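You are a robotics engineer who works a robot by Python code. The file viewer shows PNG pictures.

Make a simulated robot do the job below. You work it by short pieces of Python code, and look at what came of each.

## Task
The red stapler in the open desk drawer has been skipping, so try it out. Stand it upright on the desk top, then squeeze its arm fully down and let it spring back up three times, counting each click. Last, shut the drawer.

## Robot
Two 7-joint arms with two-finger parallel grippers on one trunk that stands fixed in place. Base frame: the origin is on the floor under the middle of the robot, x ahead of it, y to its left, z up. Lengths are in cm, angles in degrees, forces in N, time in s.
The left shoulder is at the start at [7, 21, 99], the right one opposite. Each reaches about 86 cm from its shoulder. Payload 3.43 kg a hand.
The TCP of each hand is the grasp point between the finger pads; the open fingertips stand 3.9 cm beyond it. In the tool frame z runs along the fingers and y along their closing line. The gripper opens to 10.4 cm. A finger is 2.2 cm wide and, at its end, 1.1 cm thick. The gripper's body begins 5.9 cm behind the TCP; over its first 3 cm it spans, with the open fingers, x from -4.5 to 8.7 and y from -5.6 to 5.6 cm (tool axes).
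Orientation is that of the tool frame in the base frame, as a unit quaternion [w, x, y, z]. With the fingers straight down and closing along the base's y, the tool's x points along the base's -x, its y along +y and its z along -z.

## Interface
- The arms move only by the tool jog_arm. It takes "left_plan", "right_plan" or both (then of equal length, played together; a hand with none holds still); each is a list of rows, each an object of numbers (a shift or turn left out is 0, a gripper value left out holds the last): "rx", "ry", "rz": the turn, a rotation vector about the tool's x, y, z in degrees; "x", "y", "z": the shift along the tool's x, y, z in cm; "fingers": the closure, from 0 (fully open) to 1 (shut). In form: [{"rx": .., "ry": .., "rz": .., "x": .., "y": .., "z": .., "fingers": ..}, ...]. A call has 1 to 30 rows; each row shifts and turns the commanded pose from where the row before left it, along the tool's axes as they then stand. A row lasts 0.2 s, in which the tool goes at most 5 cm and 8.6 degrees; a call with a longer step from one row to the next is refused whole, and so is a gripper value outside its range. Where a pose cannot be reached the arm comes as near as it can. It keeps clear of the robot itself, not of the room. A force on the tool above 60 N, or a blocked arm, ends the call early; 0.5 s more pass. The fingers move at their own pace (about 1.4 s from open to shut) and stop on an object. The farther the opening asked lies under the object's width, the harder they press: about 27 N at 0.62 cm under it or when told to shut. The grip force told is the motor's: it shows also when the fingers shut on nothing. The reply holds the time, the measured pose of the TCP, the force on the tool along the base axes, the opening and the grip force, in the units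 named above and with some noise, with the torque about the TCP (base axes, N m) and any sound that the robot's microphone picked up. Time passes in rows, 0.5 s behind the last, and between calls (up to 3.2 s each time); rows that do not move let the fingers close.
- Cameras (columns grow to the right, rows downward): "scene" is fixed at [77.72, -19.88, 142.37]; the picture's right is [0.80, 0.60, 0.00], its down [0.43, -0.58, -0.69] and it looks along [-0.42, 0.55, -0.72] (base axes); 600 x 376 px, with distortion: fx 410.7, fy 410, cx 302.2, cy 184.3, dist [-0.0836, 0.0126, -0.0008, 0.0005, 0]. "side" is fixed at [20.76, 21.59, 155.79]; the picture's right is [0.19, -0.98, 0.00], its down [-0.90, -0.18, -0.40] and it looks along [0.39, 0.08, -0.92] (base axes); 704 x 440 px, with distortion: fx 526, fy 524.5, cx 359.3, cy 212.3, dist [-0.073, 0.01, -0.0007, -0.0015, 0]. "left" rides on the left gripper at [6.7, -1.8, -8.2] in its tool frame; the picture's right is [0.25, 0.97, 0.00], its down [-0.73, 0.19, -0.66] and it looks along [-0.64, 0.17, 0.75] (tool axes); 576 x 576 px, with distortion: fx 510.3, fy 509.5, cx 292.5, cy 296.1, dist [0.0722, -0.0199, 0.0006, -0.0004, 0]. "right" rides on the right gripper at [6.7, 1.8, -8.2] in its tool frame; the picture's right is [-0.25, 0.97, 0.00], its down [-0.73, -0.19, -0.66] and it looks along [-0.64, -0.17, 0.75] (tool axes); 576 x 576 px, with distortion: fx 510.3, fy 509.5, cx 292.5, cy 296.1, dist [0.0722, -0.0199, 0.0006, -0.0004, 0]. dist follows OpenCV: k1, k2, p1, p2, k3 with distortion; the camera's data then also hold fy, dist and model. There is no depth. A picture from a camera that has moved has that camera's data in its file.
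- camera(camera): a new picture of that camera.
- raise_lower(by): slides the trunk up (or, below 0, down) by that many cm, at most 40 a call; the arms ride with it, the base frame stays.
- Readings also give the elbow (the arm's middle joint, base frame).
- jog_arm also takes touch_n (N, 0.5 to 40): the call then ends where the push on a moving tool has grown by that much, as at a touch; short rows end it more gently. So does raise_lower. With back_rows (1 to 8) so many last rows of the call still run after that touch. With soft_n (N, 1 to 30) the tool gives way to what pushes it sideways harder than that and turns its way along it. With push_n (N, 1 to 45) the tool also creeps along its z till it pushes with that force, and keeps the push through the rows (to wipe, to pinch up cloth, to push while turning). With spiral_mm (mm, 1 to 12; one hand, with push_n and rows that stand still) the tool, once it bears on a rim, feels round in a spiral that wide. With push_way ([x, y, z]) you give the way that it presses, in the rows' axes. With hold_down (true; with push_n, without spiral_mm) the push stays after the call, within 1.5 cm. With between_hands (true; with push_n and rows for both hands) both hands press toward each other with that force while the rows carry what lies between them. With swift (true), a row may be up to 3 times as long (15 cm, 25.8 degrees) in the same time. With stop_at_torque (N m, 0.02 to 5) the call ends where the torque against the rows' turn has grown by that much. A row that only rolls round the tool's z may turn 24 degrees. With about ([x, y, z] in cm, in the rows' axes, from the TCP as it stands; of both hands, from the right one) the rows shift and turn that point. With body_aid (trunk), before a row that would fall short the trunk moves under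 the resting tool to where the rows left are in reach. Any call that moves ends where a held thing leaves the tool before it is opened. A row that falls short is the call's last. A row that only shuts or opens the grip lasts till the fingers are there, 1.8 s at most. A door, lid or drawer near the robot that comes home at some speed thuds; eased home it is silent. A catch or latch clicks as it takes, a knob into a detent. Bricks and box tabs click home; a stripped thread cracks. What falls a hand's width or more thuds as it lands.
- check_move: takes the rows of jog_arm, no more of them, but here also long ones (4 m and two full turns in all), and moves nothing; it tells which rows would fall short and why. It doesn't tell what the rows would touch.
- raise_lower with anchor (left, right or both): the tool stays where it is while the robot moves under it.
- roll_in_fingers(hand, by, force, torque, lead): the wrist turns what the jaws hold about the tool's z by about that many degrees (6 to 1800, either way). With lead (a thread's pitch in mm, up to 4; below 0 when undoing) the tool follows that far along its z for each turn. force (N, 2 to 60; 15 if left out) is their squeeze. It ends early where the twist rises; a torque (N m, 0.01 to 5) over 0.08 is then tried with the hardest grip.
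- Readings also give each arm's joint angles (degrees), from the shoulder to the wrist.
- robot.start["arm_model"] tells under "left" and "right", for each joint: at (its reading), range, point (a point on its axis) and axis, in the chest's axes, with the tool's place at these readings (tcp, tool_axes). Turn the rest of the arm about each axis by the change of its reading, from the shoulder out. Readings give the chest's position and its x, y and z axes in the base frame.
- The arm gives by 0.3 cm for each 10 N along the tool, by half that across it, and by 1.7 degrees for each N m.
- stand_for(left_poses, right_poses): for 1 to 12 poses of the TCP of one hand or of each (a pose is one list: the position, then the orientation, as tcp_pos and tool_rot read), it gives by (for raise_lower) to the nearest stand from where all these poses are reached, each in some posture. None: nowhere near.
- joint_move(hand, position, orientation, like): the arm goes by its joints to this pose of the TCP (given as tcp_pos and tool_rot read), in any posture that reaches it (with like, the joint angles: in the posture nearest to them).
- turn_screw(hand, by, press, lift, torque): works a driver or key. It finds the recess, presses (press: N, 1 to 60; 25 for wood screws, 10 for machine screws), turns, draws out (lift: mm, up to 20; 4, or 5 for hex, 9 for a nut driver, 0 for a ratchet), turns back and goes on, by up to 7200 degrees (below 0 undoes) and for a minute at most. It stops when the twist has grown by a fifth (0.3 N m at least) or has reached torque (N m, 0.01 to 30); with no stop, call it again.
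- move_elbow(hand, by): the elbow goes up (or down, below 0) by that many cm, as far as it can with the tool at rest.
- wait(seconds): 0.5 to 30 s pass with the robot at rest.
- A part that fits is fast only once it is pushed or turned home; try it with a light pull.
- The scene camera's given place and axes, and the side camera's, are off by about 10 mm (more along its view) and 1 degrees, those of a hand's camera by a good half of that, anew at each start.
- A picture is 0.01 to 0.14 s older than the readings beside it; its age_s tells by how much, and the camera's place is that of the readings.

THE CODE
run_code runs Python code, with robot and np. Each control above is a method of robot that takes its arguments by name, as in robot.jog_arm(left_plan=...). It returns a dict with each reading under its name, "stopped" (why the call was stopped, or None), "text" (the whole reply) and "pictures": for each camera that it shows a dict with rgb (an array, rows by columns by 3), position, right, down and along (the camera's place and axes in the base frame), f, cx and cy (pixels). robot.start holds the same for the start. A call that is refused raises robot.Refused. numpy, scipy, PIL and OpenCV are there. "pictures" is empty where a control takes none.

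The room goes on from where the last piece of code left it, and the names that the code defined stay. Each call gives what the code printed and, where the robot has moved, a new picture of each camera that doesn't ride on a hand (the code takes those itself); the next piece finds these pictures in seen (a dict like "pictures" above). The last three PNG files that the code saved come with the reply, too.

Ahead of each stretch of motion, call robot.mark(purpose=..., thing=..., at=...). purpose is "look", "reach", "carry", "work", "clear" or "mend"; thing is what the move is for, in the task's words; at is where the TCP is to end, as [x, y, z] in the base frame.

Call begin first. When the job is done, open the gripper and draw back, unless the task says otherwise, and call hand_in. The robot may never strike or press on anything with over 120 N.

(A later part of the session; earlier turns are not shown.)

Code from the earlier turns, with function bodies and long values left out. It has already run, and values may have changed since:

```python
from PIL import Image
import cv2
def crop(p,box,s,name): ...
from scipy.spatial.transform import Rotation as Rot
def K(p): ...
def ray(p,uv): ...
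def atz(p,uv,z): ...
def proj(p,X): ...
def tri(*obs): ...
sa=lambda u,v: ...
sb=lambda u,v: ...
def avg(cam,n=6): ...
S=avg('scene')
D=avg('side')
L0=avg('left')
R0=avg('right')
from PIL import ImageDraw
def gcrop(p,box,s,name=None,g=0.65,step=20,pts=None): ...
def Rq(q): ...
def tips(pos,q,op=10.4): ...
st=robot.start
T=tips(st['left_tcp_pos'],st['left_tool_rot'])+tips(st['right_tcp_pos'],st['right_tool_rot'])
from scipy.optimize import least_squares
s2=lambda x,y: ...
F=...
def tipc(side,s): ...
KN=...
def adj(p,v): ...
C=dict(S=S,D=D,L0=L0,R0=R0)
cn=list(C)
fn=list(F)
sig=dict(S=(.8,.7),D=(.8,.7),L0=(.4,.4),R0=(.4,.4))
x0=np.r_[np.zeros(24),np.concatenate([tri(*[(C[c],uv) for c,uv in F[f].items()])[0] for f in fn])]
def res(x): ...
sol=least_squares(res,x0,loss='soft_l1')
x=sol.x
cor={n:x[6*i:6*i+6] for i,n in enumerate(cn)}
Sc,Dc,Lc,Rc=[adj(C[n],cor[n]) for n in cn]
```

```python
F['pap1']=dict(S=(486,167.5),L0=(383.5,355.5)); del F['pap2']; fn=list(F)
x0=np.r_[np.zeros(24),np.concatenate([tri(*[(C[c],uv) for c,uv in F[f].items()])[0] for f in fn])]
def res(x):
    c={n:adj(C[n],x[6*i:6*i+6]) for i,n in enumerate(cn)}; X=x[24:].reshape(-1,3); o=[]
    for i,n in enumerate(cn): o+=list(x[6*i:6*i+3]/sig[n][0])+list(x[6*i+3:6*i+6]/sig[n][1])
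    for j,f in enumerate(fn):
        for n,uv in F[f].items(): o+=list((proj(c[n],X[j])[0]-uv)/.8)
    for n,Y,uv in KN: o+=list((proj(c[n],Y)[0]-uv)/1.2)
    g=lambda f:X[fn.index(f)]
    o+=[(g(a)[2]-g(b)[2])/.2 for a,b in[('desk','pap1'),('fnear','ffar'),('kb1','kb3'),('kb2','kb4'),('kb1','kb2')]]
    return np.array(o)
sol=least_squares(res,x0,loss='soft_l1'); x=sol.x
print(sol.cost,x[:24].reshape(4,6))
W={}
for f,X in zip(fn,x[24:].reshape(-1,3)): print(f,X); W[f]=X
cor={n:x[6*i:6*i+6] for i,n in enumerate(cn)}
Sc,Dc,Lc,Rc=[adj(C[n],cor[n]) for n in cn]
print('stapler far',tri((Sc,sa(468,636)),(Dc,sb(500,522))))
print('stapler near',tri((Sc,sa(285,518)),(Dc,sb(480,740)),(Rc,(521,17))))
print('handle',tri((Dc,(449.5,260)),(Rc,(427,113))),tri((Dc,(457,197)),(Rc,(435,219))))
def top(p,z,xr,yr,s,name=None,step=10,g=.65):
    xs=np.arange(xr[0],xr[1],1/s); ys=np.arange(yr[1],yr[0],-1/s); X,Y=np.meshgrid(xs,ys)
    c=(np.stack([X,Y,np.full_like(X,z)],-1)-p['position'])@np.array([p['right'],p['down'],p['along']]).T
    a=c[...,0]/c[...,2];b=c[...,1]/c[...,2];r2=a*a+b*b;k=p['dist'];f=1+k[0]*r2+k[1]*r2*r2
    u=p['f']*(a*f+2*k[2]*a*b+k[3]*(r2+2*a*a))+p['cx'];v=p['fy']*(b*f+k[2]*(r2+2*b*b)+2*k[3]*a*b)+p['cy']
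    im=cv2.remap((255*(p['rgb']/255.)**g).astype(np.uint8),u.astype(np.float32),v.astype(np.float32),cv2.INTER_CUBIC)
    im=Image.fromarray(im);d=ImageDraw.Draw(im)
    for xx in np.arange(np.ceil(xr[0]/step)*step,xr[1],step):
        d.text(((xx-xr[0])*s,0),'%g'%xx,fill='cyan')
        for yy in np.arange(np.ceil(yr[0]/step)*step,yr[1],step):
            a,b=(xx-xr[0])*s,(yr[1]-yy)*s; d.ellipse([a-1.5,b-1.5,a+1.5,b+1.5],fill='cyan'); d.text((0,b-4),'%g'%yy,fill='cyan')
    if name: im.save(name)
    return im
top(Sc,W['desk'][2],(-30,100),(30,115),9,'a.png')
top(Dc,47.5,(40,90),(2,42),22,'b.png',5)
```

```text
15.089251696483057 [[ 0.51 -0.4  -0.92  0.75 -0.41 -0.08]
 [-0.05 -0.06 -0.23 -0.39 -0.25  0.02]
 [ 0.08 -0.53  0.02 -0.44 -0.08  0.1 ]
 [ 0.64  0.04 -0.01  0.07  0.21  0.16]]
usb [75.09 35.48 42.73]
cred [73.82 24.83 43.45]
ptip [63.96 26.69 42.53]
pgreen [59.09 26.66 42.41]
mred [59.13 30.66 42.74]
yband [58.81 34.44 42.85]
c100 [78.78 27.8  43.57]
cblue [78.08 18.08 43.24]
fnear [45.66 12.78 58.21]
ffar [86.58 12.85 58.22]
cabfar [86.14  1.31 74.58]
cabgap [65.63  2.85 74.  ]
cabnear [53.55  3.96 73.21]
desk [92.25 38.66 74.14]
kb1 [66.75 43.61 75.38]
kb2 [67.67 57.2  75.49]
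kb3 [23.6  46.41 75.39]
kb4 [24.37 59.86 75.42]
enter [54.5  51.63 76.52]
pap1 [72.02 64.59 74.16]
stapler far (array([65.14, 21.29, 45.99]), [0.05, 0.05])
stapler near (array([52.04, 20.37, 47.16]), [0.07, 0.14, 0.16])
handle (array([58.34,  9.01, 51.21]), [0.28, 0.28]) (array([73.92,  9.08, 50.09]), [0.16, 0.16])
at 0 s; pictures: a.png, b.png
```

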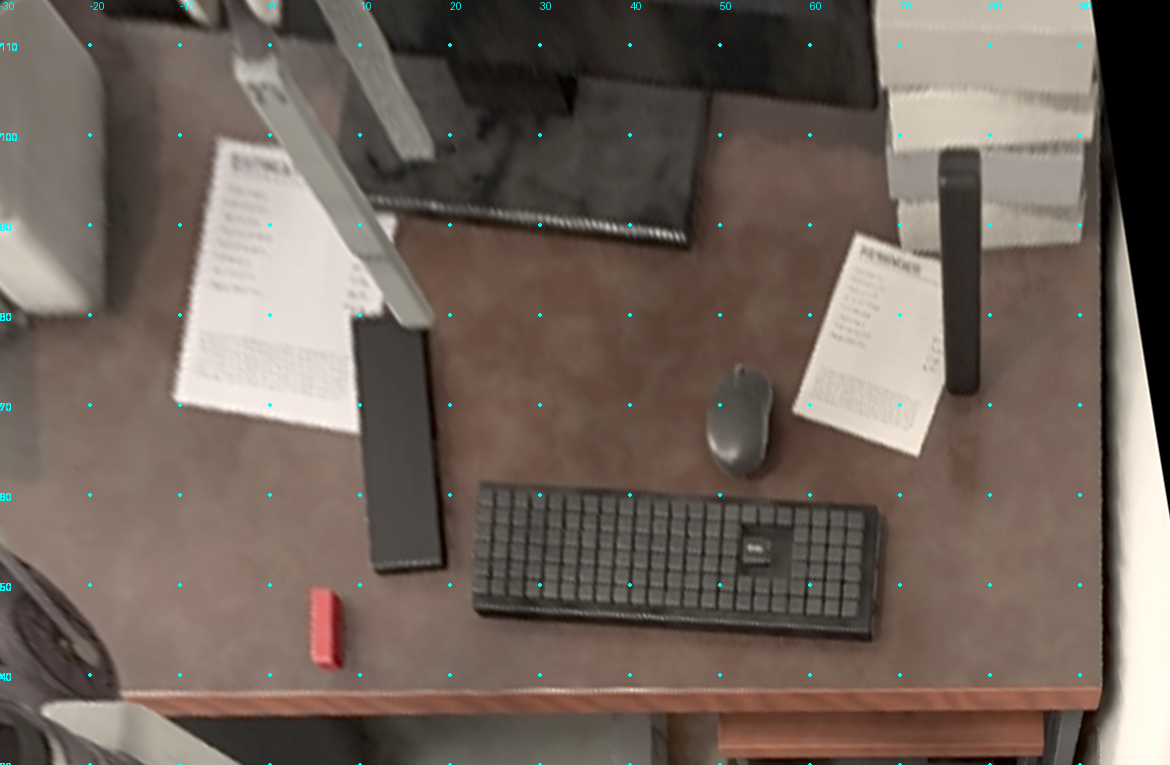

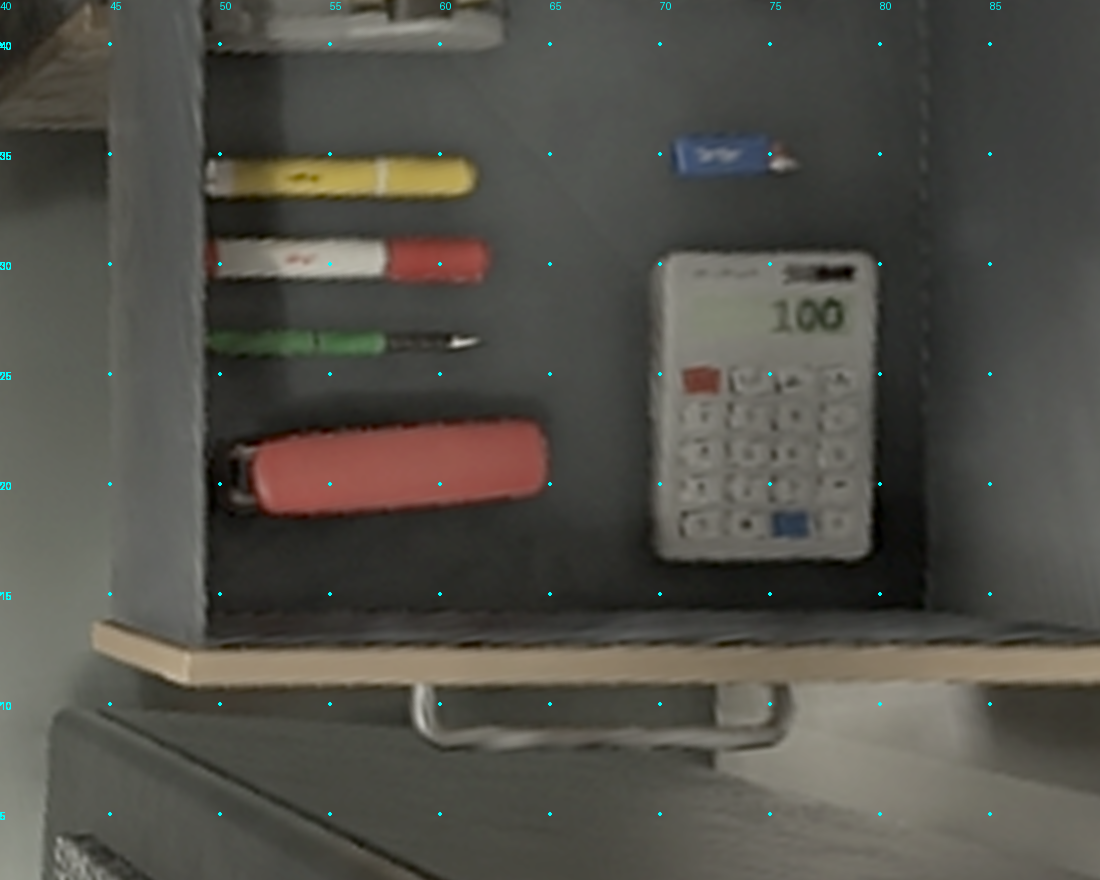

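```python
from scipy.spatial.transform import Slerp
from scipy.interpolate import CubicSpline, PchipInterpolator
DOWN=Rot.from_quat([0,1,0,0])
def ori(yaw=0,rx=0,ry=0): return Rot.from_euler('x',rx,degrees=True)*Rot.from_euler('y',ry,degrees=True)*Rot.from_euler('z',yaw,degrees=True)*DOWN
def qw(R): q=R.as_quat(); return [float(q[3]),float(q[0]),float(q[1]),float(q[2])]
def rows_from(p0,R0_,poses,fing=None):
    out=[];p=np.array(p0,float);R=R0_
    for i,(q,Q) in enumerate(poses):
        d=R.inv().apply(np.array(q)-p); w=np.degrees((R.inv()*Q).as_rotvec())
        row=dict(x=float(d[0]),y=float(d[1]),z=float(d[2]),rx=float(w[0]),ry=float(w[1]),rz=float(w[2]))
        if fing is not None:
            f=fing[i] if hasattr(fing,'__len__') else fing
            if f is not None: row['fingers']=float(f)
        out.append(row);p=np.array(q,float);R=Q
    return out
def path(pts,Rs,n,ease=.6):
    pts=np.array(pts,float); s=np.r_[0,np.cumsum(np.linalg.norm(np.diff(pts,axis=0),axis=1)+1e-6)]; s/=s[-1]
    f=PchipInterpolator(s,pts); sl=Slerp(s,Rot.concatenate(Rs))
    u=np.linspace(0,1,400); a=np.r_[0,np.cumsum(np.linalg.norm(np.diff(f(u),axis=0),axis=1)+1e-9)]; a/=a[-1]
    t=np.arange(1,n+1)/n; t=t-ease*np.sin(2*np.pi*t)/(2*np.pi); t=np.clip(np.interp(t,a,u),0,1)
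    return [(f(k),sl(k)) for k in t]
def cur(r,h): return np.array(r[h+'_tcp_pos']),Rq(r[h+'_tool_rot'])
def fk(h,q,r):
    m=robot.start['arm_model'][h]; pts=np.array(m['point']+[m['tcp']]); ax=np.array(m['axis']); Rt=np.array(m['tool_axes'])
    for i in range(7):
        R=Rot.from_rotvec(ax[i]*np.radians(q[i]-m['at'][i]))
        pts[i+1:]=R.apply(pts[i+1:]-pts[i])+pts[i]
        if i<6: ax[i+1:]=R.apply(ax[i+1:])
        Rt=R.apply(Rt)
    A=np.array(r['chest axes']); return pts@A+np.array(r['chest position']),Rt@A
p0,Q0=cur(st,'left')
print(robot.stand_for(left_poses=[[59.3,21,47]+qw(ori(3.5)),[59.3,21,85]+qw(ori(3.5)),[35,71,79]+qw(ori(3.5)),[29,71,88]+qw(ori(3.5))]))
ps=path([p0,[56,22,82],[59.3,21,68]],[Q0,ori(3.5),ori(3.5)],16)+path([[59.3,21,68],[59.3,21,47]],[ori(3.5)]*2,8)
print(robot.check_move(left_plan=rows_from(p0,Q0,ps)))
for uv,z in [((644,389),113),((664,372),114),((620,360),112),((584,299),109),((584,267),109),((600,293),114),((607,245),114)]: print(uv,atz(Dc,uv,z)-st['right_tcp_pos'])
print('wall',tri((Sc,s2(313,405)),(Dc,sb(612,815))), tri((Rc,(486,309)),(Dc,sb(705,130))))
print('cab', tri((Rc,(339,86)),(Dc,(505.5,293))), tri((Rc,(417,148)),(Dc,(491,266))))
```

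```text
{'stopped': None, 'text': 'by: 0.0', 'by': 0.0, 'pictures': {}}
{'stopped': None, 'text': 'left hand would fall short: row 9, 10, 11, 12, 13, 14, 15, 16, 17, 18, 19, 20, 21, 22, 23, 24 (row 9: joint 2, 5 at its end (1 is at the shoulder); short by 1.8 cm and 1.0 degrees; another posture of the arm reaches the last pose; with body_aid the robot looks for a place from which the rows are in reach)', 'left hand would fall short': 'row 9, 10, 11, 12, 13, 14, 15, 16, 17, 18, 19, 20, 21, 22, 23, 24 (row 9: joint 2, 5 at its end (1 is at the shoulder); short by 1.8 cm and 1.0 degrees; another posture of the arm reaches the last pose; with body_aid the robot looks for a place from which the rows are in reach)', 'pictures': {}}
(644, 389) [-9.45  1.78 10.17]
(664, 372) [-8.04  0.66 11.17]
(620, 360) [-7.25  3.3   9.17]
(584, 299) [-1.58  5.33  6.17]
(584, 267) [1.55 5.42 6.17]
(600, 293) [-2.48  5.98 11.17]
(607, 245) [ 1.93  5.43 11.17]
wall (array([46.87, 13.79, 57.48]), [0.23, 0.23]) (array([86.18, 14.01, 56.67]), [0.08, 0.08])
cab (array([49.2 , -0.4 , 62.86]), [0.83, 0.83]) (array([50.92,  4.68, 73.13]), [0.03, 0.03])
at 0 s; pictures: scene, side
```

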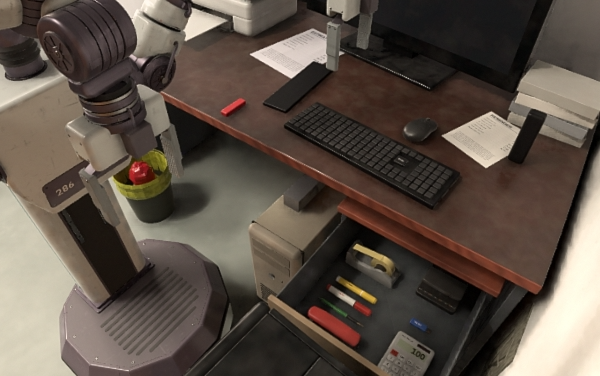

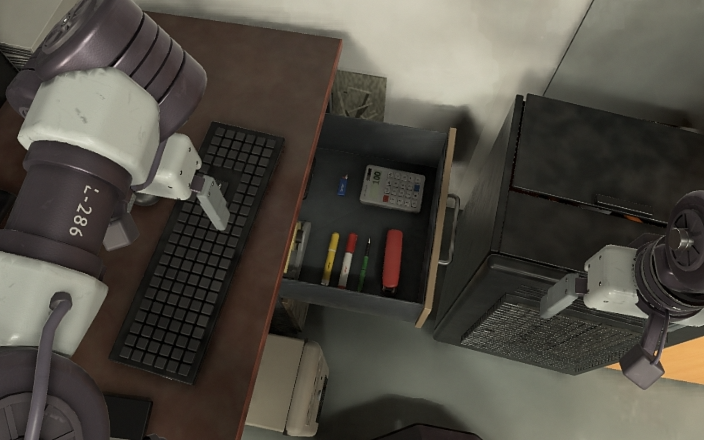

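```python
def rodr(a,t):
    Kx=np.array([[0,-a[2],a[1]],[a[2],0,-a[0]],[-a[1],a[0],0]]); return np.eye(3)+np.sin(t)*Kx+(1-np.cos(t))*Kx@Kx
def fk2(h,q,dz=0,r=None):
    r=r or st
    m=robot.start['arm_model'][h]; pts=np.array(m['point']+[m['tcp']]); ax=np.array(m['axis']); ax/=np.linalg.norm(ax,axis=1)[:,None]; Rt=np.array(m['tool_axes'])
    for i in range(7):
        R=rodr(ax[i],np.radians(q[i]-m['at'][i])).T
        pts[i+1:]=(pts[i+1:]-pts[i])@R+pts[i]; ax[i+1:]=ax[i+1:]@R; Rt=Rt@R
    A=np.array(r['chest axes']); return pts@A+np.array(r['chest position'])+[0,0,dz],ax@A,(Rt@A).T
RG=np.array(robot.start['arm_model']['left']['range'])
def ik(h,p,R,q,dz=0,it=60,mid=0.):
    q=np.array(q,float)
    for k in range(it):
        pts,ax,Rt=fk2(h,q,dz); e=np.r_[np.array(p)-pts[-1],20*(R*Rot.from_matrix(Rt).inv()).as_rotvec()]
        if np.linalg.norm(e)<.02 and (mid==0 or k>it-10): break
        J=np.r_[np.cross(ax,pts[-1]-pts[:7]).T,20*ax.T]
        free=np.ones(7)
        for _ in range(3):
            Jf=J*free; Ji=Jf.T@np.linalg.inv(Jf@Jf.T+.5*np.eye(6)); dq=np.degrees(Ji@e)
            if mid and k<it-10: dq+=free*((np.eye(7)-Ji@Jf)@(-mid*free*((q-RG.mean(1))/(np.ptp(RG,axis=1)/2))**3))
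            hit=((q<=RG[:,0])&(dq<0))|((q>=RG[:,1])&(dq>0))
            if not hit.any(): break
            free[hit]=0
        dq*=min(1,15/np.abs(dq).max()); q=np.clip(q+dq,RG[:,0],RG[:,1])
    return q,np.linalg.norm(e),pts
rng=np.random.default_rng(0)
for name,p,dz in [('grasp',[59.5,21,47],0),('grasp',[59.5,21,47],-12),('above',[59.5,21,85],0),('place',[35,71,79],0),('press',[29,71,87],0)]:
    print(name,dz); seenq=[]
    for i in range(25):
        q,e,pts=ik('left',p,ori(3.5),rng.uniform(RG[:,0],RG[:,1]),dz,it=150,mid=8)
        if e<.1 and all(np.abs(q-s).max()>12 for s in seenq): seenq.append(q); print('  ',q.round(),'elbow',pts[3].round(),'j5',pts[4].round())
```

```text
grasp 0
   [ 55. -11.  39.  24.  64. -48. -71.] elbow [37. 16. 81.] j5 [58. 16. 72.]
   [ 40.  -6.   3.  42.  44. -80. -39.] elbow [32. 17. 74.] j5 [54. 16. 68.]
   [ 65.  -2.  82.   2.  65.  -7. -84.] elbow [39. 23. 84.] j5 [59. 20. 74.]
   [ 35.  -2.  -1.  51.  15. -86. -10.] elbow [30. 20. 72.] j5 [52. 19. 67.]
   [ 51.  11. -27.  28. -62. -58.  71.] elbow [36. 26. 79.] j5 [57. 27. 71.]
   [ 43.   8.  -8.  38. -51. -75.  54.] elbow [33. 26. 75.] j5 [55. 27. 69.]
grasp -12
   [ 77.  22. -90.  55. -79.  -7. 126.] elbow [40. 31. 79.] j5 [60. 22. 74.]
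   [  36.    1.   -6.   73.   14. -109.   -6.] elbow [30. 22. 60.] j5 [52. 20. 64.]
   [  77.  -22.   92.   55.   78.   -6. -119.] elbow [40. 11. 79.] j5 [60. 20. 74.]
above 0
   [ 116.   21. -117.   69.  -83.   28.  138.] elbow [ 38.  31. 113.] j5 [ 57.  18. 112.]
   [ 118.  -20.  122.   71.   78.   32. -133.] elbow [ 38.  11. 114.] j5 [ 57.  24. 111.]
place 0
   [-34. 122. -17.  63. -48.  47.  90.] elbow [ 19.  52. 112.] j5 [ 35.  66. 104.]
   [135.  45. 127.  68.  24.  51. 138.] elbow [ 25.  48. 114.] j5 [ 31.  67. 104.]
press 0
   [149.  40. 112.  75.  29.  55. 135.] elbow [ 21.  46. 120.] j5 [ 25.  66. 111.]
   [-14. 127. -33.  70. -53.  50.  84.] elbow [ 14.  50. 118.] j5 [ 30.  65. 112.]
at 0 s; pictures: none, as the robot has not moved
```

```python
def track(h,poses,q,dz=0,mid=0,show=3):
    for i,(p,R) in enumerate(poses):
        q,e,pts=ik(h,p,R,q,dz,it=25 if mid else 60,mid=mid)
        if i%show==show-1 or e>.1 or i==len(poses)-1: print(np.round(p),q.round(),'e%.2f'%e,'elb',pts[3].round(),'j5',pts[4].round())
    return q
Y=ori(3.5)
for dz,qg in [(0,[55,13,-45,26,-70,-42,88]),(-10,[72,21,-80,52,-76,-17,120])]:
  for plc in ([35,69,79],):
    print('dz',dz)
    ps=path([[59.5,21,47],[59.5,21,72],[58,25,86],[48,48,90],[plc[0],plc[1],86],plc],[Y]*6,24,0)+path([plc,[plc[0],plc[1],88],[plc[0]-6,plc[1],88]],[Y]*3,6,0)
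    track('left',ps,qg,dz)
```

```text
dz 0
[60. 21. 59.] [ 73.  22. -79.  52. -84. -15. 122.] e0.00 elb [40. 31. 90.] j5 [60. 23. 87.]
[60. 21. 72.] [  94.   25. -100.   68.  -84.    7.  137.] e0.00 elb [ 40.  33. 101.] j5 [59. 20. 99.]
[59. 23. 83.] [ 114.   26. -114.   73.  -84.   24.  138.] e0.00 elb [ 38.  34. 111.] j5 [ 56.  21. 110.]
[55. 33. 89.] [ 127.   36. -125.   80.  -84.   30.  129.] e0.00 elb [ 32.  40. 116.] j5 [ 53.  30. 115.]
[50. 44. 90.] [ 137.   46. -140.   80.  -84.   32.  116.] e0.00 elb [ 26.  45. 117.] j5 [ 48.  40. 116.]
[46. 51. 90.] [ 144.   54. -147.   80.  -84.   29.  106.] e1.18 elb [ 22.  49. 115.] j5 [ 45.  48. 116.]
[44. 55. 90.] [ 146.   59. -147.   79.  -84.   24.  102.] e2.92 elb [ 20.  51. 114.] j5 [ 43.  51. 115.]
[42. 58. 89.] [ 145.   63. -147.   73.  -84.   22.   95.] e4.55 elb [ 19.  52. 112.] j5 [ 41.  55. 114.]
[40. 62. 89.] [ 140.   61. -147.   62.  -84.   25.   85.] e6.34 elb [ 16.  54. 110.] j5 [ 38.  58. 113.]
[38. 65. 88.] [ 136.   63. -147.   51.  -84.   25.   74.] e6.85 elb [ 16.  54. 109.] j5 [ 37.  61. 112.]
[35. 68. 87.] [ 134.   64. -147.   43.  -84.   25.   65.] e6.86 elb [ 16.  54. 108.] j5 [ 36.  65. 111.]
[35. 69. 83.] [ 130.   66. -147.   43.  -84.   26.   65.] e4.79 elb [ 16.  55. 107.] j5 [ 36.  66. 108.]
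[35. 69. 79.] [ 133.   72. -147.   51.  -84.   20.   68.] e1.66 elb [ 18.  54. 106.] j5 [ 37.  67. 105.]
[35. 69. 82.] [ 142.   75. -147.   60.  -84.   12.   73.] e3.73 elb [ 21.  53. 107.] j5 [ 39.  67. 107.]
[35. 69. 84.] [ 145.   75. -147.   60.  -84.   11.   73.] e5.24 elb [ 21.  53. 108.] j5 [ 39.  66. 109.]
[35. 69. 87.] [ 147.   74. -147.   60.  -84.   10.   73.] e6.69 elb [ 20.  53. 109.] j5 [ 38.  66. 111.]
[34. 69. 88.] [ 150.   74. -147.   60.  -84.    9.   73.] e8.17 elb [ 20.  53. 109.] j5 [ 38.  66. 112.]
[32. 69. 88.] [ 151.   76. -147.   60.  -84.    8.   71.] e9.87 elb [ 19.  53. 109.] j5 [ 37.  67. 111.]
[29. 69. 88.] [ 152.   79. -147.   59.  -84.    6.   68.] e11.48 elb [ 19.  53. 108.] j5 [ 36.  68. 110.]
dz -10
[60. 21. 59.] [ 91.  25. -97.  66. -84.   3. 135.] e0.00 elb [41. 33. 89.] j5 [59. 21. 87.]
[60. 21. 72.] [ 110.   23. -111.   70.  -84.   22.  139.] e0.00 elb [ 39.  32. 100.] j5 [58. 19. 98.]
[59. 23. 83.] [ 128.   18. -129.   65.  -84.   43.  131.] e0.00 elb [ 36.  30. 109.] j5 [ 56.  19. 109.]
[55. 33. 89.] [ 139.   24. -144.   68.  -84.   50.  119.] e0.00 elb [ 31.  34. 113.] j5 [ 52.  28. 113.]
[53. 37. 89.] [ 142.   28. -147.   70.  -84.   50.  115.] e0.24 elb [ 29.  36. 113.] j5 [ 51.  31. 114.]
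[52. 40. 90.] [ 146.   34. -147.   74.  -84.   45.  114.] e1.16 elb [ 26.  39. 113.] j5 [ 48.  35. 114.]
[50. 44. 90.] [ 149.   40. -147.   78.  -84.   40.  113.] e2.35 elb [ 24.  43. 112.] j5 [ 46.  39. 114.]
[48. 48. 90.] [ 152.   46. -147.   80.  -84.   35.  111.] e3.81 elb [ 21.  45. 111.] j5 [ 43.  42. 114.]
[46. 51. 90.] [ 154.   51. -147.   80.  -84.   31.  108.] e5.49 elb [ 20.  48. 109.] j5 [ 42.  46. 113.]
[44. 55. 90.] [ 151.   51. -147.   70.  -84.   32.   99.] e7.62 elb [ 16.  51. 107.] j5 [ 38.  49. 112.]
[42. 58. 89.] [ 151.   55. -147.   67.  -84.   28.   93.] e9.40 elb [ 15.  52. 105.] j5 [ 37.  52. 111.]
[40. 62. 89.] [ 150.   58. -147.   60.  -84.   26.   85.] e10.72 elb [ 15.  53. 103.] j5 [ 36.  56. 111.]
[38. 65. 88.] [ 149.   60. -147.   53.  -84.   22.   77.] e11.73 elb [ 15.  53. 102.] j5 [ 35.  60. 109.]
[35. 68. 87.] [ 143.   60. -147.   38.  -84.   24.   63.] e11.51 elb [ 17.  53. 102.] j5 [ 35.  64. 109.]
[35. 69. 83.] [ 139.   62. -147.   38.  -84.   24.   62.] e9.95 elb [ 17.  53. 101.] j5 [ 35.  65. 106.]
[35. 69. 79.] [ 133.   63. -147.   38.  -84.   26.   62.] e7.85 elb [17. 54. 99.] j5 [ 36.  66. 103.]
[35. 69. 82.] [ 136.   62. -147.   38.  -84.   25.   62.] e9.17 elb [ 17.  53. 100.] j5 [ 36.  65. 105.]
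[35. 69. 84.] [ 140.   61. -147.   38.  -84.   24.   62.] e10.39 elb [ 17.  53. 101.] j5 [ 35.  65. 107.]
[35. 69. 87.] [ 143.   60. -147.   38.  -84.   23.   62.] e11.51 elb [ 16.  53. 102.] j5 [ 35.  64. 109.]
[34. 69. 88.] [ 145.   60. -147.   38.  -84.   22.   61.] e12.80 elb [ 16.  53. 102.] j5 [ 34.  64. 110.]
[32. 69. 88.] [ 147.   62. -147.   38.  -84.   20.   60.] e14.54 elb [ 15.  53. 102.] j5 [ 33.  65. 110.]
[29. 69. 88.] [ 149.   63. -147.   38.  -84.   18.   58.] e16.37 elb [ 14.  54. 101.] j5 [ 31.  66. 109.]
at 0 s; pictures: none, as the robot has not moved
```

```python
qs=np.array(st['left_joint angles'])
def sweep(qa,qb,dz=0,n=10):
    for t in np.linspace(0,1,n+1):
        pts,ax,Rt=fk2('left',qa+(qb-qa)*t,dz); print('  %.1f'%t,'tcp',pts[-1].round(),'z',Rt[:,2].round(1),'elb',pts[3].round(),'j5',pts[4].round())
for p,g in [([59.5,21,66],[83,24,-90,60,-84,-4,130]),([58,21,62],[45,15,-12,70,-20,-110,15])]:
    q,e,_=ik('left',p,Y,g); print(p,q.round(),e); sweep(qs,q)
for dz in (12,20,28):
  for qg in ([55,13,-45,26,-70,-42,88],[35,5,-5,51,-10,-86,10]):
    print('dz',dz)
    plc=[34,70,79]; Y2=ori(20)
    ps=path([[59.5,21,47+dz],[59.5,21,76],[58,25,86],[48,48,89],[plc[0],plc[1],86],plc],[Y]*3+[Y2]*3,18,0)+path([plc,[plc[0],plc[1],86],[plc[0]-6,plc[1]-2,86]],[Y2]*3,6,0)
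    track('left',ps,qg,dz,show=6)
```

```text
0.4 tcp [32. 60. 77.] z [ 0.2 -0.4 -0.9] elb [  8.  56. 103.] j5 [ 28.  66. 102.]
  0.5 tcp [35. 55. 69.] z [ 0.1 -0.5 -0.9] elb [12. 56. 96.] j5 [33. 64. 94.]
  0.6 tcp [39. 48. 63.] z [ 0.  -0.5 -0.9] elb [17. 54. 92.] j5 [39. 59. 88.]
  0.7 tcp [44. 40. 61.] z [-0.1 -0.5 -0.9] elb [24. 51. 89.] j5 [46. 52. 85.]
  0.8 tcp [50. 33. 60.] z [-0.1 -0.4 -0.9] elb [31. 46. 89.] j5 [53. 42. 86.]
  0.9 tcp [55. 26. 62.] z [-0.1 -0.2 -1. ] elb [36. 40. 92.] j5 [57. 32. 89.]
  1.0 tcp [59. 21. 66.] z [ 0.  0. -1.] elb [41. 33. 96.] j5 [60. 21. 94.]
[58, 21, 62] [  35.    0.    0.   81.    0. -115.    3.] 0.3690587464356394
  0.0 tcp [ 40.  46. 105.] z [ 0.  0. -1.] elb [ 17.  40. 128.] j5 [ 39.  40. 129.]
  0.1 tcp [ 42.  55. 100.] z [ 0.2  0.  -1. ] elb [ 13.  47. 122.] j5 [ 36.  49. 125.]
  0.2 tcp [45. 61. 95.] z [ 0.5  0.1 -0.9] elb [ 11.  52. 115.] j5 [ 33.  56. 119.]
  0.3 tcp [49. 65. 90.] z [ 0.6  0.2 -0.8] elb [ 10.  56. 107.] j5 [ 31.  61. 111.]
  0.4 tcp [52. 68. 85.] z [ 0.7  0.3 -0.6] elb [10. 56. 98.] j5 [ 32.  62. 102.]
  0.5 tcp [55. 68. 79.] z [ 0.7  0.4 -0.5] elb [12. 55. 90.] j5 [33. 61. 94.]
  0.6 tcp [57. 66. 73.] z [ 0.7  0.5 -0.6] elb [15. 51. 82.] j5 [36. 57. 86.]
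  0.7 tcp [59. 60. 67.] z [ 0.5  0.5 -0.7] elb [19. 46. 76.] j5 [40. 51. 80.]
  0.8 tcp [60. 50. 62.] z [ 0.4  0.4 -0.8] elb [23. 38. 72.] j5 [45. 42. 77.]
  0.9 tcp [60. 36. 60.] z [ 0.2  0.3 -0.9] elb [27. 30. 71.] j5 [49. 32. 76.]
  1.0 tcp [58. 21. 62.] z [ 0. -0. -1.] elb [30. 21. 72.] j5 [51. 21. 78.]
dz 12
[58. 26. 86.] [ 100.   32. -103.   76.  -84.   10.  138.] e0.00 elb [ 38.  38. 116.] j5 [ 57.  25. 114.]
[46. 52. 89.] [ 119.   65. -125.   81.  -84.   13.  123.] e0.00 elb [ 23.  52. 118.] j5 [ 45.  50. 116.]
[34. 70. 79.] [ 115.   76. -145.   56.  -67.   22.   91.] e0.01 elb [ 17.  55. 113.] j5 [ 35.  67. 106.]
[32. 69. 86.] [ 136.   80. -147.   58.  -84.   12.   85.] e0.23 elb [ 14.  56. 115.] j5 [ 33.  68. 113.]
[30. 69. 86.] [ 135.   81. -147.   58.  -84.   13.   84.] e1.91 elb [ 14.  56. 114.] j5 [ 32.  69. 112.]
[28. 68. 86.] [ 133.   82. -147.   57.  -84.   14.   83.] e3.55 elb [ 14.  56. 114.] j5 [ 32.  69. 111.]
dz 12
[59. 21. 78.] [  38.    1.   -1.   82.    4. -115.    1.] e2.33 elb [31. 20. 85.] j5 [52. 22. 93.]
[59. 23. 83.] [  36.    2.   -0.   89.    4. -115.   -1.] e5.30 elb [31. 20. 84.] j5 [51. 23. 95.]
[58. 26. 86.] [  34.    4.    3.   96.    4. -115.   -3.] e7.78 elb [30. 21. 83.] j5 [48. 25. 95.]
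[56. 30. 87.] [  31.    6.    7.  101.    4. -115.   -4.] e9.04 elb [28. 23. 82.] j5 [46. 29. 95.]
[54. 35. 88.] [  28.    8.   12.  104.    4. -115.   -7.] e9.81 elb [27. 24. 82.] j5 [44. 32. 95.]
[52. 39. 89.] [  26.   11.   17.  106.    4. -115.   -9.] e10.23 elb [26. 26. 81.] j5 [42. 35. 95.]
[50. 43. 89.] [  26.   13.   22.  106.    4. -115.  -12.] e10.35 elb [26. 28. 81.] j5 [41. 38. 95.]
[48. 48. 89.] [  25.   16.   27.  105.    4. -115.  -15.] e10.20 elb [25. 30. 82.] j5 [39. 42. 95.]
[46. 52. 89.] [  25.   19.   32.  103.    4. -115.  -20.] e9.83 elb [25. 32. 82.] j5 [38. 45. 96.]
[43. 56. 89.] [  25.   23.   36.  100.    4. -115.  -26.] e9.25 elb [25. 35. 83.] j5 [36. 49. 96.]
[41. 60. 88.] [  26.   27.   41.   95.    4. -115.  -31.] e8.41 elb [24. 38. 85.] j5 [35. 53. 97.]
[38. 64. 88.] [  27.   32.   45.   89.    4. -115.  -37.] e7.25 elb [23. 41. 86.] j5 [33. 58. 98.]
[35. 68. 87.] [  28.   38.   47.   80.    4. -115.  -42.] e5.59 elb [22. 44. 89.] j5 [31. 62. 99.]
[34. 70. 84.] [  28.   41.   49.   73.    4. -115.  -44.] e3.10 elb [22. 46. 90.] j5 [30. 65. 98.]
[34. 70. 79.] [  27.   39.   52.   69.    0. -115.  -41.] e0.36 elb [20. 45. 89.] j5 [31. 64. 95.]
[34. 70. 81.] [  26.   41.   46.   70.   12. -115.  -49.] e1.62 elb [21. 45. 89.] j5 [30. 64. 97.]
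[34. 70. 83.] [  27.   42.   46.   71.   12. -115.  -49.] e2.82 elb [21. 46. 89.] j5 [31. 64. 98.]
[34. 70. 86.] [  27.   43.   45.   73.   12. -115.  -49.] e3.99 elb [21. 46. 90.] j5 [31. 64. 99.]
[32. 69. 86.] [  23.   40.   49.   80.   12. -115.  -50.] e5.15 elb [20. 45. 88.] j5 [29. 63. 98.]
[30. 69. 86.] [  18.   37.   53.   87.   12. -115.  -51.] e6.15 elb [18. 44. 86.] j5 [27. 61. 97.]
[28. 68. 86.] [  14.   35.   56.   93.   12. -115.  -52.] e7.01 elb [17. 42. 84.] j5 [25. 60. 96.]
dz 20
[56. 31. 88.] [ 87.  40. -94.  76. -84.  -1. 135.] e0.00 elb [ 36.  41. 117.] j5 [ 56.  31. 115.]
[44. 54. 89.] [ 91.  70. -98.  76. -83.   2. 116.] e0.00 elb [ 22.  53. 119.] j5 [ 44.  54. 116.]
[34. 70. 79.] [  74.   74. -107.   45.  -63.   19.   86.] e0.01 elb [ 19.  54. 115.] j5 [ 35.  68. 106.]
[28. 68. 86.] [  89.   91. -103.   70.  -77.    5.   89.] e0.00 elb [  9.  57. 118.] j5 [ 28.  67. 113.]
dz 20
[59. 23. 84.] [  36.    2.    1.   82.    3. -115.   -1.] e1.39 elb [31. 21. 92.] j5 [ 52.  24. 100.]
[57. 27. 87.] [  33.    4.    4.   88.    3. -115.   -3.] e3.39 elb [29. 22. 91.] j5 [ 50.  26. 100.]
[56. 31. 88.] [  31.    6.    8.   92.    3. -115.   -4.] e4.42 elb [28. 23. 90.] j5 [ 48.  30. 100.]
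[54. 35. 88.] [  28.    8.   12.   95.    3. -115.   -6.] e5.09 elb [27. 25. 90.] j5 [ 46.  33. 100.]
[52. 39. 89.] [  27.   11.   17.   97.    3. -115.   -9.] e5.48 elb [26. 26. 90.] j5 [ 44.  36. 100.]
[51. 43. 89.] [  26.   13.   22.   97.    3. -115.  -12.] e5.64 elb [26. 28. 90.] j5 [ 42.  39. 100.]
[49. 47. 89.] [  25.   15.   26.   97.    3. -115.  -14.] e5.60 elb [25. 30. 90.] j5 [ 41.  42. 100.]
[47. 50. 89.] [  25.   18.   31.   95.    3. -115.  -18.] e5.37 elb [25. 32. 90.] j5 [ 39.  46. 101.]
[44. 54. 89.] [  25.   21.   35.   93.    3. -115.  -23.] e4.99 elb [24. 34. 91.] j5 [ 38.  49. 101.]
[42. 58. 89.] [  25.   24.   40.   89.    3. -115.  -28.] e4.41 elb [24. 36. 92.] j5 [ 36.  53. 101.]
[40. 62. 88.] [  25.   28.   43.   85.    3. -115.  -33.] e3.59 elb [23. 39. 93.] j5 [ 34.  56. 102.]
[37. 65. 88.] [  26.   33.   47.   79.    3. -115.  -38.] e2.45 elb [22. 42. 94.] j5 [ 33.  60. 103.]
[35. 69. 87.] [  26.   38.   48.   72.    6. -115.  -44.] e0.82 elb [21. 44. 96.] j5 [ 31.  63. 103.]
[34. 70. 79.] [  24.   36.   52.   61.    6. -104.  -46.] e0.00 elb [20. 44. 95.] j5 [31. 63. 97.]
[32. 69. 86.] [  25.   36.   58.   73.   -9. -115.  -37.] e0.74 elb [19. 44. 95.] j5 [ 29.  63. 102.]
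[30. 69. 86.] [  21.   34.   61.   79.   -9. -115.  -39.] e1.73 elb [17. 43. 93.] j5 [ 27.  62. 101.]
[28. 68. 86.] [  18.   31.   65.   85.   -9. -115.  -41.] e2.59 elb [16. 42. 92.] j5 [ 25.  61. 100.]
dz 28
[54. 35. 88.] [ 71.  44. -78.  71. -84. -12. 126.] e0.00 elb [ 33.  44. 119.] j5 [ 54.  37. 116.]
[43. 57. 89.] [ 66.  69. -77.  67. -77.  -4. 107.] e0.00 elb [ 21.  53. 121.] j5 [ 43.  57. 116.]
[34. 70. 79.] [  55.   58. -101.   16.  -57.   32.   80.] e0.01 elb [ 24.  49. 114.] j5 [ 36.  67. 105.]
[34. 70. 86.] [ 62.  59. -62.   2. -77.  -3.  49.] e0.18 elb [ 26.  50. 119.] j5 [ 34.  70. 113.]
[32. 69. 86.] [ 61.  61. -61.   2. -79.  -4.  47.] e1.02 elb [ 25.  51. 119.] j5 [ 33.  71. 113.]
[30. 69. 86.] [ 59.  62. -54.   2. -81.  -8.  45.] e1.93 elb [ 24.  51. 119.] j5 [ 31.  72. 113.]
[28. 68. 86.] [ 56.  64. -48.   2. -83. -11.  42.] e2.83 elb [ 24.  51. 118.] j5 [ 30.  72. 113.]
dz 28
[54. 35. 88.] [  29.    9.   15.   85.    0. -115.   -5.] e0.26 elb [27. 27. 98.] j5 [ 47.  33. 105.]
[52. 39. 89.] [  28.    9.   23.   87.   -8. -115.   -3.] e0.65 elb [26. 29. 98.] j5 [ 46.  36. 105.]
[51. 43. 89.] [  28.   11.   27.   87.   -8. -115.   -6.] e0.80 elb [25. 31. 98.] j5 [ 44.  39. 105.]
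[49. 46. 89.] [  27.   13.   31.   86.   -8. -115.   -8.] e0.78 elb [24. 32. 98.] j5 [ 43.  42. 105.]
[47. 50. 89.] [  27.   16.   35.   85.   -7. -115.  -11.] e0.60 elb [24. 34. 98.] j5 [ 42.  45. 105.]
[45. 53. 89.] [  26.   20.   36.   83.    0. -115.  -20.] e0.25 elb [23. 35. 99.] j5 [ 40.  49. 105.]
[43. 57. 89.] [  25.   23.   40.   81.   -1. -115.  -24.] e0.00 elb [23. 36. 99.] j5 [ 38.  52. 106.]
[34. 70. 79.] [ 23.  36.  54.  46.  -4. -88. -37.] e0.01 elb [ 19.  44. 103.] j5 [30. 64. 99.]
[28. 68. 86.] [  16.   30.   64.   75.   -6. -109.  -42.] e0.00 elb [16. 41. 99.] j5 [ 25.  62. 103.]
at 0 s; pictures: none, as the robot has not moved
```

```python
import time
def chk(ps,r=None,h='left'):
    r=r or st; p,Q=cur(r,h); return robot.check_move(**{h+'_plan':rows_from(p,Q,ps)})['text']
t0=time.time()
for via in ([[40,28,85],[44,24,70]],[[36,28,85],[38,24,68]],[[45,28,85],[50,24,70]],[[42,29,85],[45,27,68]]):
  for rx,ry in [(0,0),(-20,0),(20,0),(0,-20),(0,20)]:
    ps=path([p0]+via+[[59.3,21,65]],[Q0,ori(0,rx,ry),ori(0,rx,ry),Y],24,0)+path([[59.3,21,65],[59.3,21,47]],[Y]*2,6,0)
    print(via,rx,ry,chk(ps)[:230])
print(time.time()-t0)
```

```text
[[40, 28, 85], [44, 24, 70]] 0 0 left hand would fall short: row 19, 20, 21, 22, 23, 24, 25, 26, 27, 28, 29, 30 (row 19: joint 1, 2 at its end (1 is at the shoulder); short by 1.4 cm and 0.0 degrees; another posture of the arm reaches the last pose; with body_aid
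[[40, 28, 85], [44, 24, 70]] -20 0 left hand would fall short: row 21, 22, 23, 24, 25, 26, 27, 28, 29, 30 (row 21: joint 1, 2 at its end (1 is at the shoulder); short by 2.4 cm and 3.0 degrees; another posture of the arm reaches the last pose; with body_aid the rob
[[40, 28, 85], [44, 24, 70]] 20 0 left hand would fall short: row 11, 12, 13, 14, 15, 17, 21, 22, 23, 24, 25, 26, 27, 28, 29, 30 (row 11: joint 2, 5, 7 at its end (1 is at the shoulder); short by 0.7 cm and 1.0 degrees; another posture of the arm reaches the last 
[[40, 28, 85], [44, 24, 70]] 0 -20 left hand would fall short: row 14, 20, 21, 22, 23, 24, 25, 26, 27, 28, 29, 30 (row 14: joint 2, 4, 7 at its end (1 is at the shoulder); short by 0.9 cm and 1.0 degrees; another posture of the arm reaches the last pose; with body_
[[40, 28, 85], [44, 24, 70]] 0 20 left hand would fall short: row 17, 18, 19, 20, 21, 22, 23, 24, 25, 26, 27, 28, 29, 30 (row 17: joint 1, 2 at its end (1 is at the shoulder); short by 2.1 cm and 0.0 degrees; another posture of the arm reaches the last pose; with 
[[36, 28, 85], [38, 24, 68]] 0 0 left hand would fall short: row 18, 19, 20, 21, 22, 23, 24, 25, 26, 27, 28, 29, 30 (row 18: joint 1, 2, 7 at its end (1 is at the shoulder); short by 1.0 cm and 0.0 degrees; another posture of the arm reaches the last pose; with b
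[[36, 28, 85], [38, 24, 68]] -20 0 left hand would fall short: row 20, 21, 22, 23, 24, 25, 26, 27, 28, 29, 30 (row 20: joint 1, 2 at its end (1 is at the shoulder); short by 1.6 cm and 1.0 degrees; another posture of the arm reaches the last pose; with body_aid the
[[36, 28, 85], [38, 24, 68]] 20 0 left hand would fall short: row 9, 10, 11, 12, 13, 14, 15, 16, 24, 26, 27, 28, 29, 30 (row 9: joint 2, 7 at its end (1 is at the shoulder); short by 1.4 cm and 1.0 degrees; another posture of the arm reaches the last pose; with bo
[[36, 28, 85], [38, 24, 68]] 0 -20 left hand would fall short: row 9, 10, 11, 12, 13, 14, 15, 23, 24, 25, 26, 27, 28, 29, 30 (row 9: joint 2, 4 at its end (1 is at the shoulder); short by 2.0 cm and 2.0 degrees; another posture of the arm reaches the last pose; wit
[[36, 28, 85], [38, 24, 68]] 0 20 left hand would fall short: row 17, 18, 19, 20, 21, 22, 23, 24, 25, 26, 27, 28, 29, 30 (row 17: joint 1, 2 at its end (1 is at the shoulder); short by 2.9 cm and 4.0 degrees; another posture of the arm reaches the last pose; with 
[[45, 28, 85], [50, 24, 70]] 0 0 left hand would fall short: row 20, 21, 22, 23, 24, 25, 26, 27, 28, 29, 30 (row 20: joint 1, 2 at its end (1 is at the shoulder); short by 2.4 cm and 1.0 degrees; another posture of the arm reaches the last pose; with body_aid the
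[[45, 28, 85], [50, 24, 70]] -20 0 left hand would fall short: row 21, 22, 23, 24, 25, 26, 27, 28, 29, 30 (row 21: joint 1, 2 at its end (1 is at the shoulder); short by 1.0 cm and 2.0 degrees; another posture of the arm reaches the last pose; with body_aid the rob
[[45, 28, 85], [50, 24, 70]] 20 0 left hand would fall short: row 12, 14, 16, 18, 19, 23, 24, 25, 26, 27, 28, 29, 30 (row 12: joint 2, 5 at its end (1 is at the shoulder); short by 2.4 cm and 2.0 degrees; another posture of the arm reaches the last pose; with body
[[45, 28, 85], [50, 24, 70]] 0 -20 left hand would fall short: row 21, 22, 23, 24, 25, 26, 27, 28, 29, 30 (row 21: joint 1, 2 at its end (1 is at the shoulder); short by 1.9 cm and 4.0 degrees; another posture of the arm reaches the last pose; with body_aid the rob
[[45, 28, 85], [50, 24, 70]] 0 20 left hand would fall short: row 16, 17, 18, 19, 21, 22, 23, 24, 25, 26, 27, 28, 29, 30 (row 16: joint 1, 2, 5 at its end (1 is at the shoulder); short by 2.3 cm and 0.0 degrees; another posture of the arm reaches the last pose; wi
[[42, 29, 85], [45, 27, 68]] 0 0 left hand would fall short: row 19, 20, 21, 22, 23, 24, 25, 26, 27, 28, 29, 30 (row 19: joint 1, 2 at its end (1 is at the shoulder); short by 0.3 cm and 0.0 degrees; another posture of the arm reaches the last pose; with body_aid
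[[42, 29, 85], [45, 27, 68]] -20 0 left hand would fall short: row 21, 22, 23, 24, 25, 26, 27, 28, 29, 30 (row 21: joint 1, 2 at its end (1 is at the shoulder); short by 2.4 cm and 3.0 degrees; another posture of the arm reaches the last pose; with body_aid the rob
[[42, 29, 85], [45, 27, 68]] 20 0 left hand would fall short: row 15, 16, 17, 18, 20, 21, 22, 23, 24, 25, 26, 27, 28, 29, 30 (row 15: joint 1, 2, 5, 7 at its end (1 is at the shoulder); short by 0.9 cm and 0.0 degrees; another posture of the arm reaches the last p
[[42, 29, 85], [45, 27, 68]] 0 -20 left hand would fall short: row 20, 21, 22, 23, 24, 25, 26, 27, 28, 29, 30 (row 20: joint 1, 2 at its end (1 is at the shoulder); short by 0.8 cm and 1.0 degrees; another posture of the arm reaches the last pose; with body_aid the
[[42, 29, 85], [45, 27, 68]] 0 20 left hand would fall short: row 17, 18, 19, 20, 21, 22, 23, 24, 25, 26, 27, 28, 29, 30 (row 17: joint 1, 2 at its end (1 is at the shoulder); short by 1.5 cm and 0.0 degrees; another posture of the arm reaches the last pose; with 
8.954973697662354
at 0 s; pictures: scene, side
```

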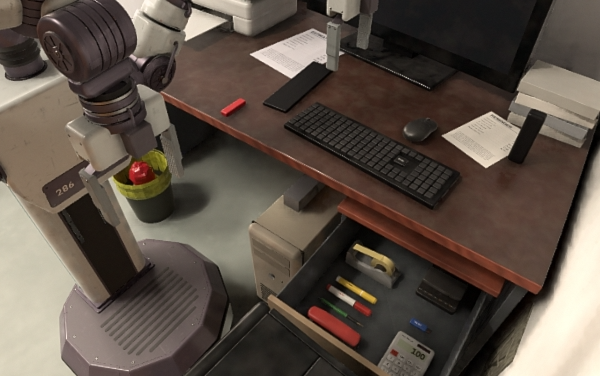

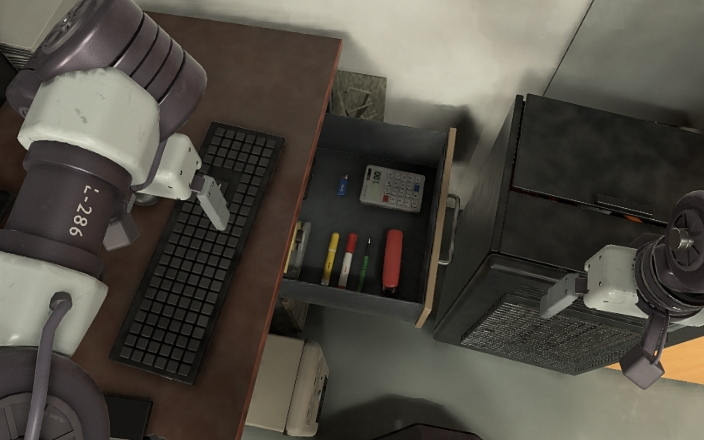

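```python
q,e,_=ik('left',[59.3,21,89],Y,[120,20,-120,68,-80,32,135]); print(q,e); sweep(qs,q)
robot.mark(purpose='reach',thing='red stapler',at=[59.3,21,47])
try:
    r=robot.joint_move(hand='left',position=[59.3,21,89],orientation=qw(Y),like=[float(a) for a in q]); print(r['text'])
except robot.Refused as ex: print('refused',ex)
```

```text
[ 121.03   18.64 -121.1    67.16  -83.83   34.55  135.77] 0.000558377307299177
  0.0 tcp [ 40.  46. 105.] z [ 0.  0. -1.] elb [ 17.  40. 128.] j5 [ 39.  40. 129.]
  0.1 tcp [ 34.  54. 102.] z [ 0.1 -0.1 -1. ] elb [ 10.  47. 123.] j5 [ 31.  52. 127.]
  0.2 tcp [31. 58. 95.] z [ 0.2 -0.3 -0.9] elb [  6.  52. 117.] j5 [ 26.  61. 120.]
  0.3 tcp [31. 58. 86.] z [ 0.3 -0.5 -0.8] elb [  5.  55. 109.] j5 [ 25.  65. 110.]
  0.4 tcp [34. 54. 79.] z [ 0.2 -0.6 -0.7] elb [  8.  57. 101.] j5 [ 28.  66. 101.]
  0.5 tcp [39. 47. 74.] z [ 0.1 -0.7 -0.7] elb [14. 56. 96.] j5 [35. 62. 95.]
  0.6 tcp [44. 39. 73.] z [ 0.  -0.8 -0.6] elb [21. 53. 94.] j5 [44. 55. 93.]
  0.7 tcp [49. 31. 74.] z [-0.1 -0.7 -0.7] elb [29. 49. 96.] j5 [51. 46. 95.]
  0.8 tcp [53. 26. 77.] z [-0.2 -0.5 -0.8] elb [ 35.  44. 101.] j5 [ 56.  36. 101.]
  0.9 tcp [56. 22. 82.] z [-0.2 -0.3 -0.9] elb [ 38.  37. 108.] j5 [ 58.  27. 108.]
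  1.0 tcp [59. 21. 89.] z [ 0. -0. -1.] elb [ 37.  30. 115.] j5 [ 56.  18. 115.]
time_s: 6.3
left_tcp_pos: [59.34, 20.99, 88.95]
left_tool_rot: [0.0, -0.031, 1.0, 0.001]
left_contact_force: [0.2, 0.5, -0.5]
left_torque: [0.0, 0.0, -0.03]
left_opening: 10.4
left_grip_force: 0.0
left_joint angles: [124.8, 17.7, -128.4, 71.1, -76.7, 39.2, 140.1]
left_elbow: [36.23, 29.57, 116.92]
right_tcp_pos: [37.81, -2.2, 102.83]
right_tool_rot: [-0.002, 0.0, 1.0, -0.001]
right_contact_force: [1.0, 0.0, 0.0]
right_torque: [-0.02, 0.0, 0.01]
right_opening: 10.38
right_grip_force: 0.1
right_joint angles: [151.3, 10.6, -107.2, 105.8, -66.4, 56.3, -171.9]
right_elbow: [25.09, -24.53, 129.71]
trunk travel left (down, up): [-48.4, 45.6]
chest position: [0.34, 0.03, 98.99]
chest axes: [[1.0, 0.0, -0.0039], [0.0, 1.0, -0.0006], [0.0039, 0.0006, 1.0]]
at 6 s; pictures: scene, side
```

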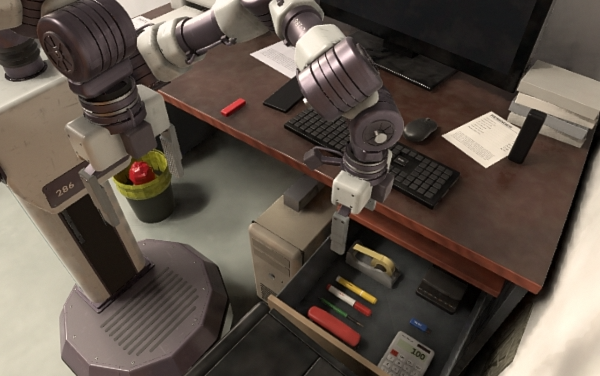

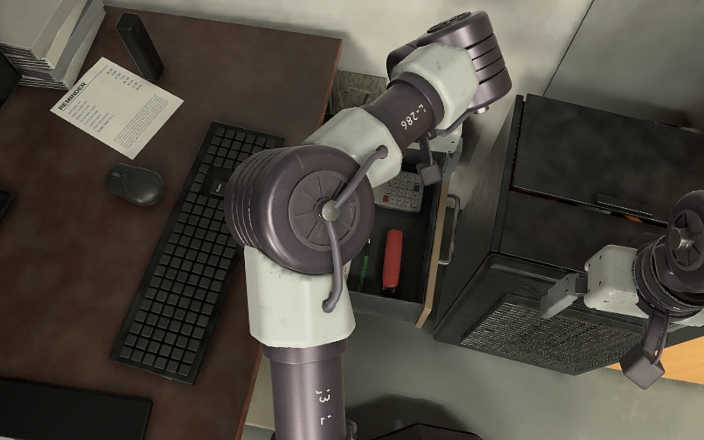

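```python
p,Q=cur(r,'left')
print(chk(path([p,[59.5,21,46.5]],[Q,Y],16,0),r))
ps=path([p,[59.5,21,60]],[Q,Y],11)
r=robot.jog_arm(left_plan=rows_from(p,Q,ps,fing=1-6.7/10.4)); print(r['text'])
L1=avg('left',4);S1=adj(avg('scene',4),cor['S']);D1=adj(avg('side',4),cor['D'])
T=tips(r['left_tcp_pos'],r['left_tool_rot'],r['left_opening'])
gcrop(L1,(0,0,576,576),1.5,'a.png',step=40);gcrop(S1,(240,150,440,376),4,'b.png',pts=T);gcrop(D1,(300,130,500,340),4,'c.png',pts=T)
```

```text
every row is in reach
time_s: 9.1
left_tcp_pos: [59.41, 21.16, 60.04]
left_tool_rot: [0.0, -0.03, 1.0, -0.002]
left_contact_force: [-0.3, 0.2, -0.1]
left_torque: [-0.01, 0.03, -0.04]
left_opening: 6.67
left_grip_force: 0.1
left_joint angles: [90.6, 20.9, -122.2, 66.9, -60.0, 12.4, 142.8]
left_elbow: [41.2, 30.95, 97.74]
right_tcp_pos: [37.8, -2.19, 102.84]
right_tool_rot: [-0.002, 0.0, 1.0, -0.001]
right_contact_force: [-0.2, -0.9, 0.0]
right_torque: [-0.03, 0.04, -0.02]
right_opening: 10.38
right_grip_force: 0.0
right_joint angles: [151.1, 10.7, -107.1, 106.1, -66.3, 56.0, -171.6]
right_elbow: [24.96, -24.93, 129.64]
left joints allow a turn about the tool's z of: [330.0, -40.0]
trunk travel left (down, up): [-48.4, 45.6]
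chest position: [0.36, 0.16, 99.07]
chest axes: [[1.0, 0.0, -0.0039], [0.0, 1.0, -0.0007], [0.0039, 0.0007, 1.0]]
at 9 s; pictures: scene, side, a.png, b.png, c.png
```

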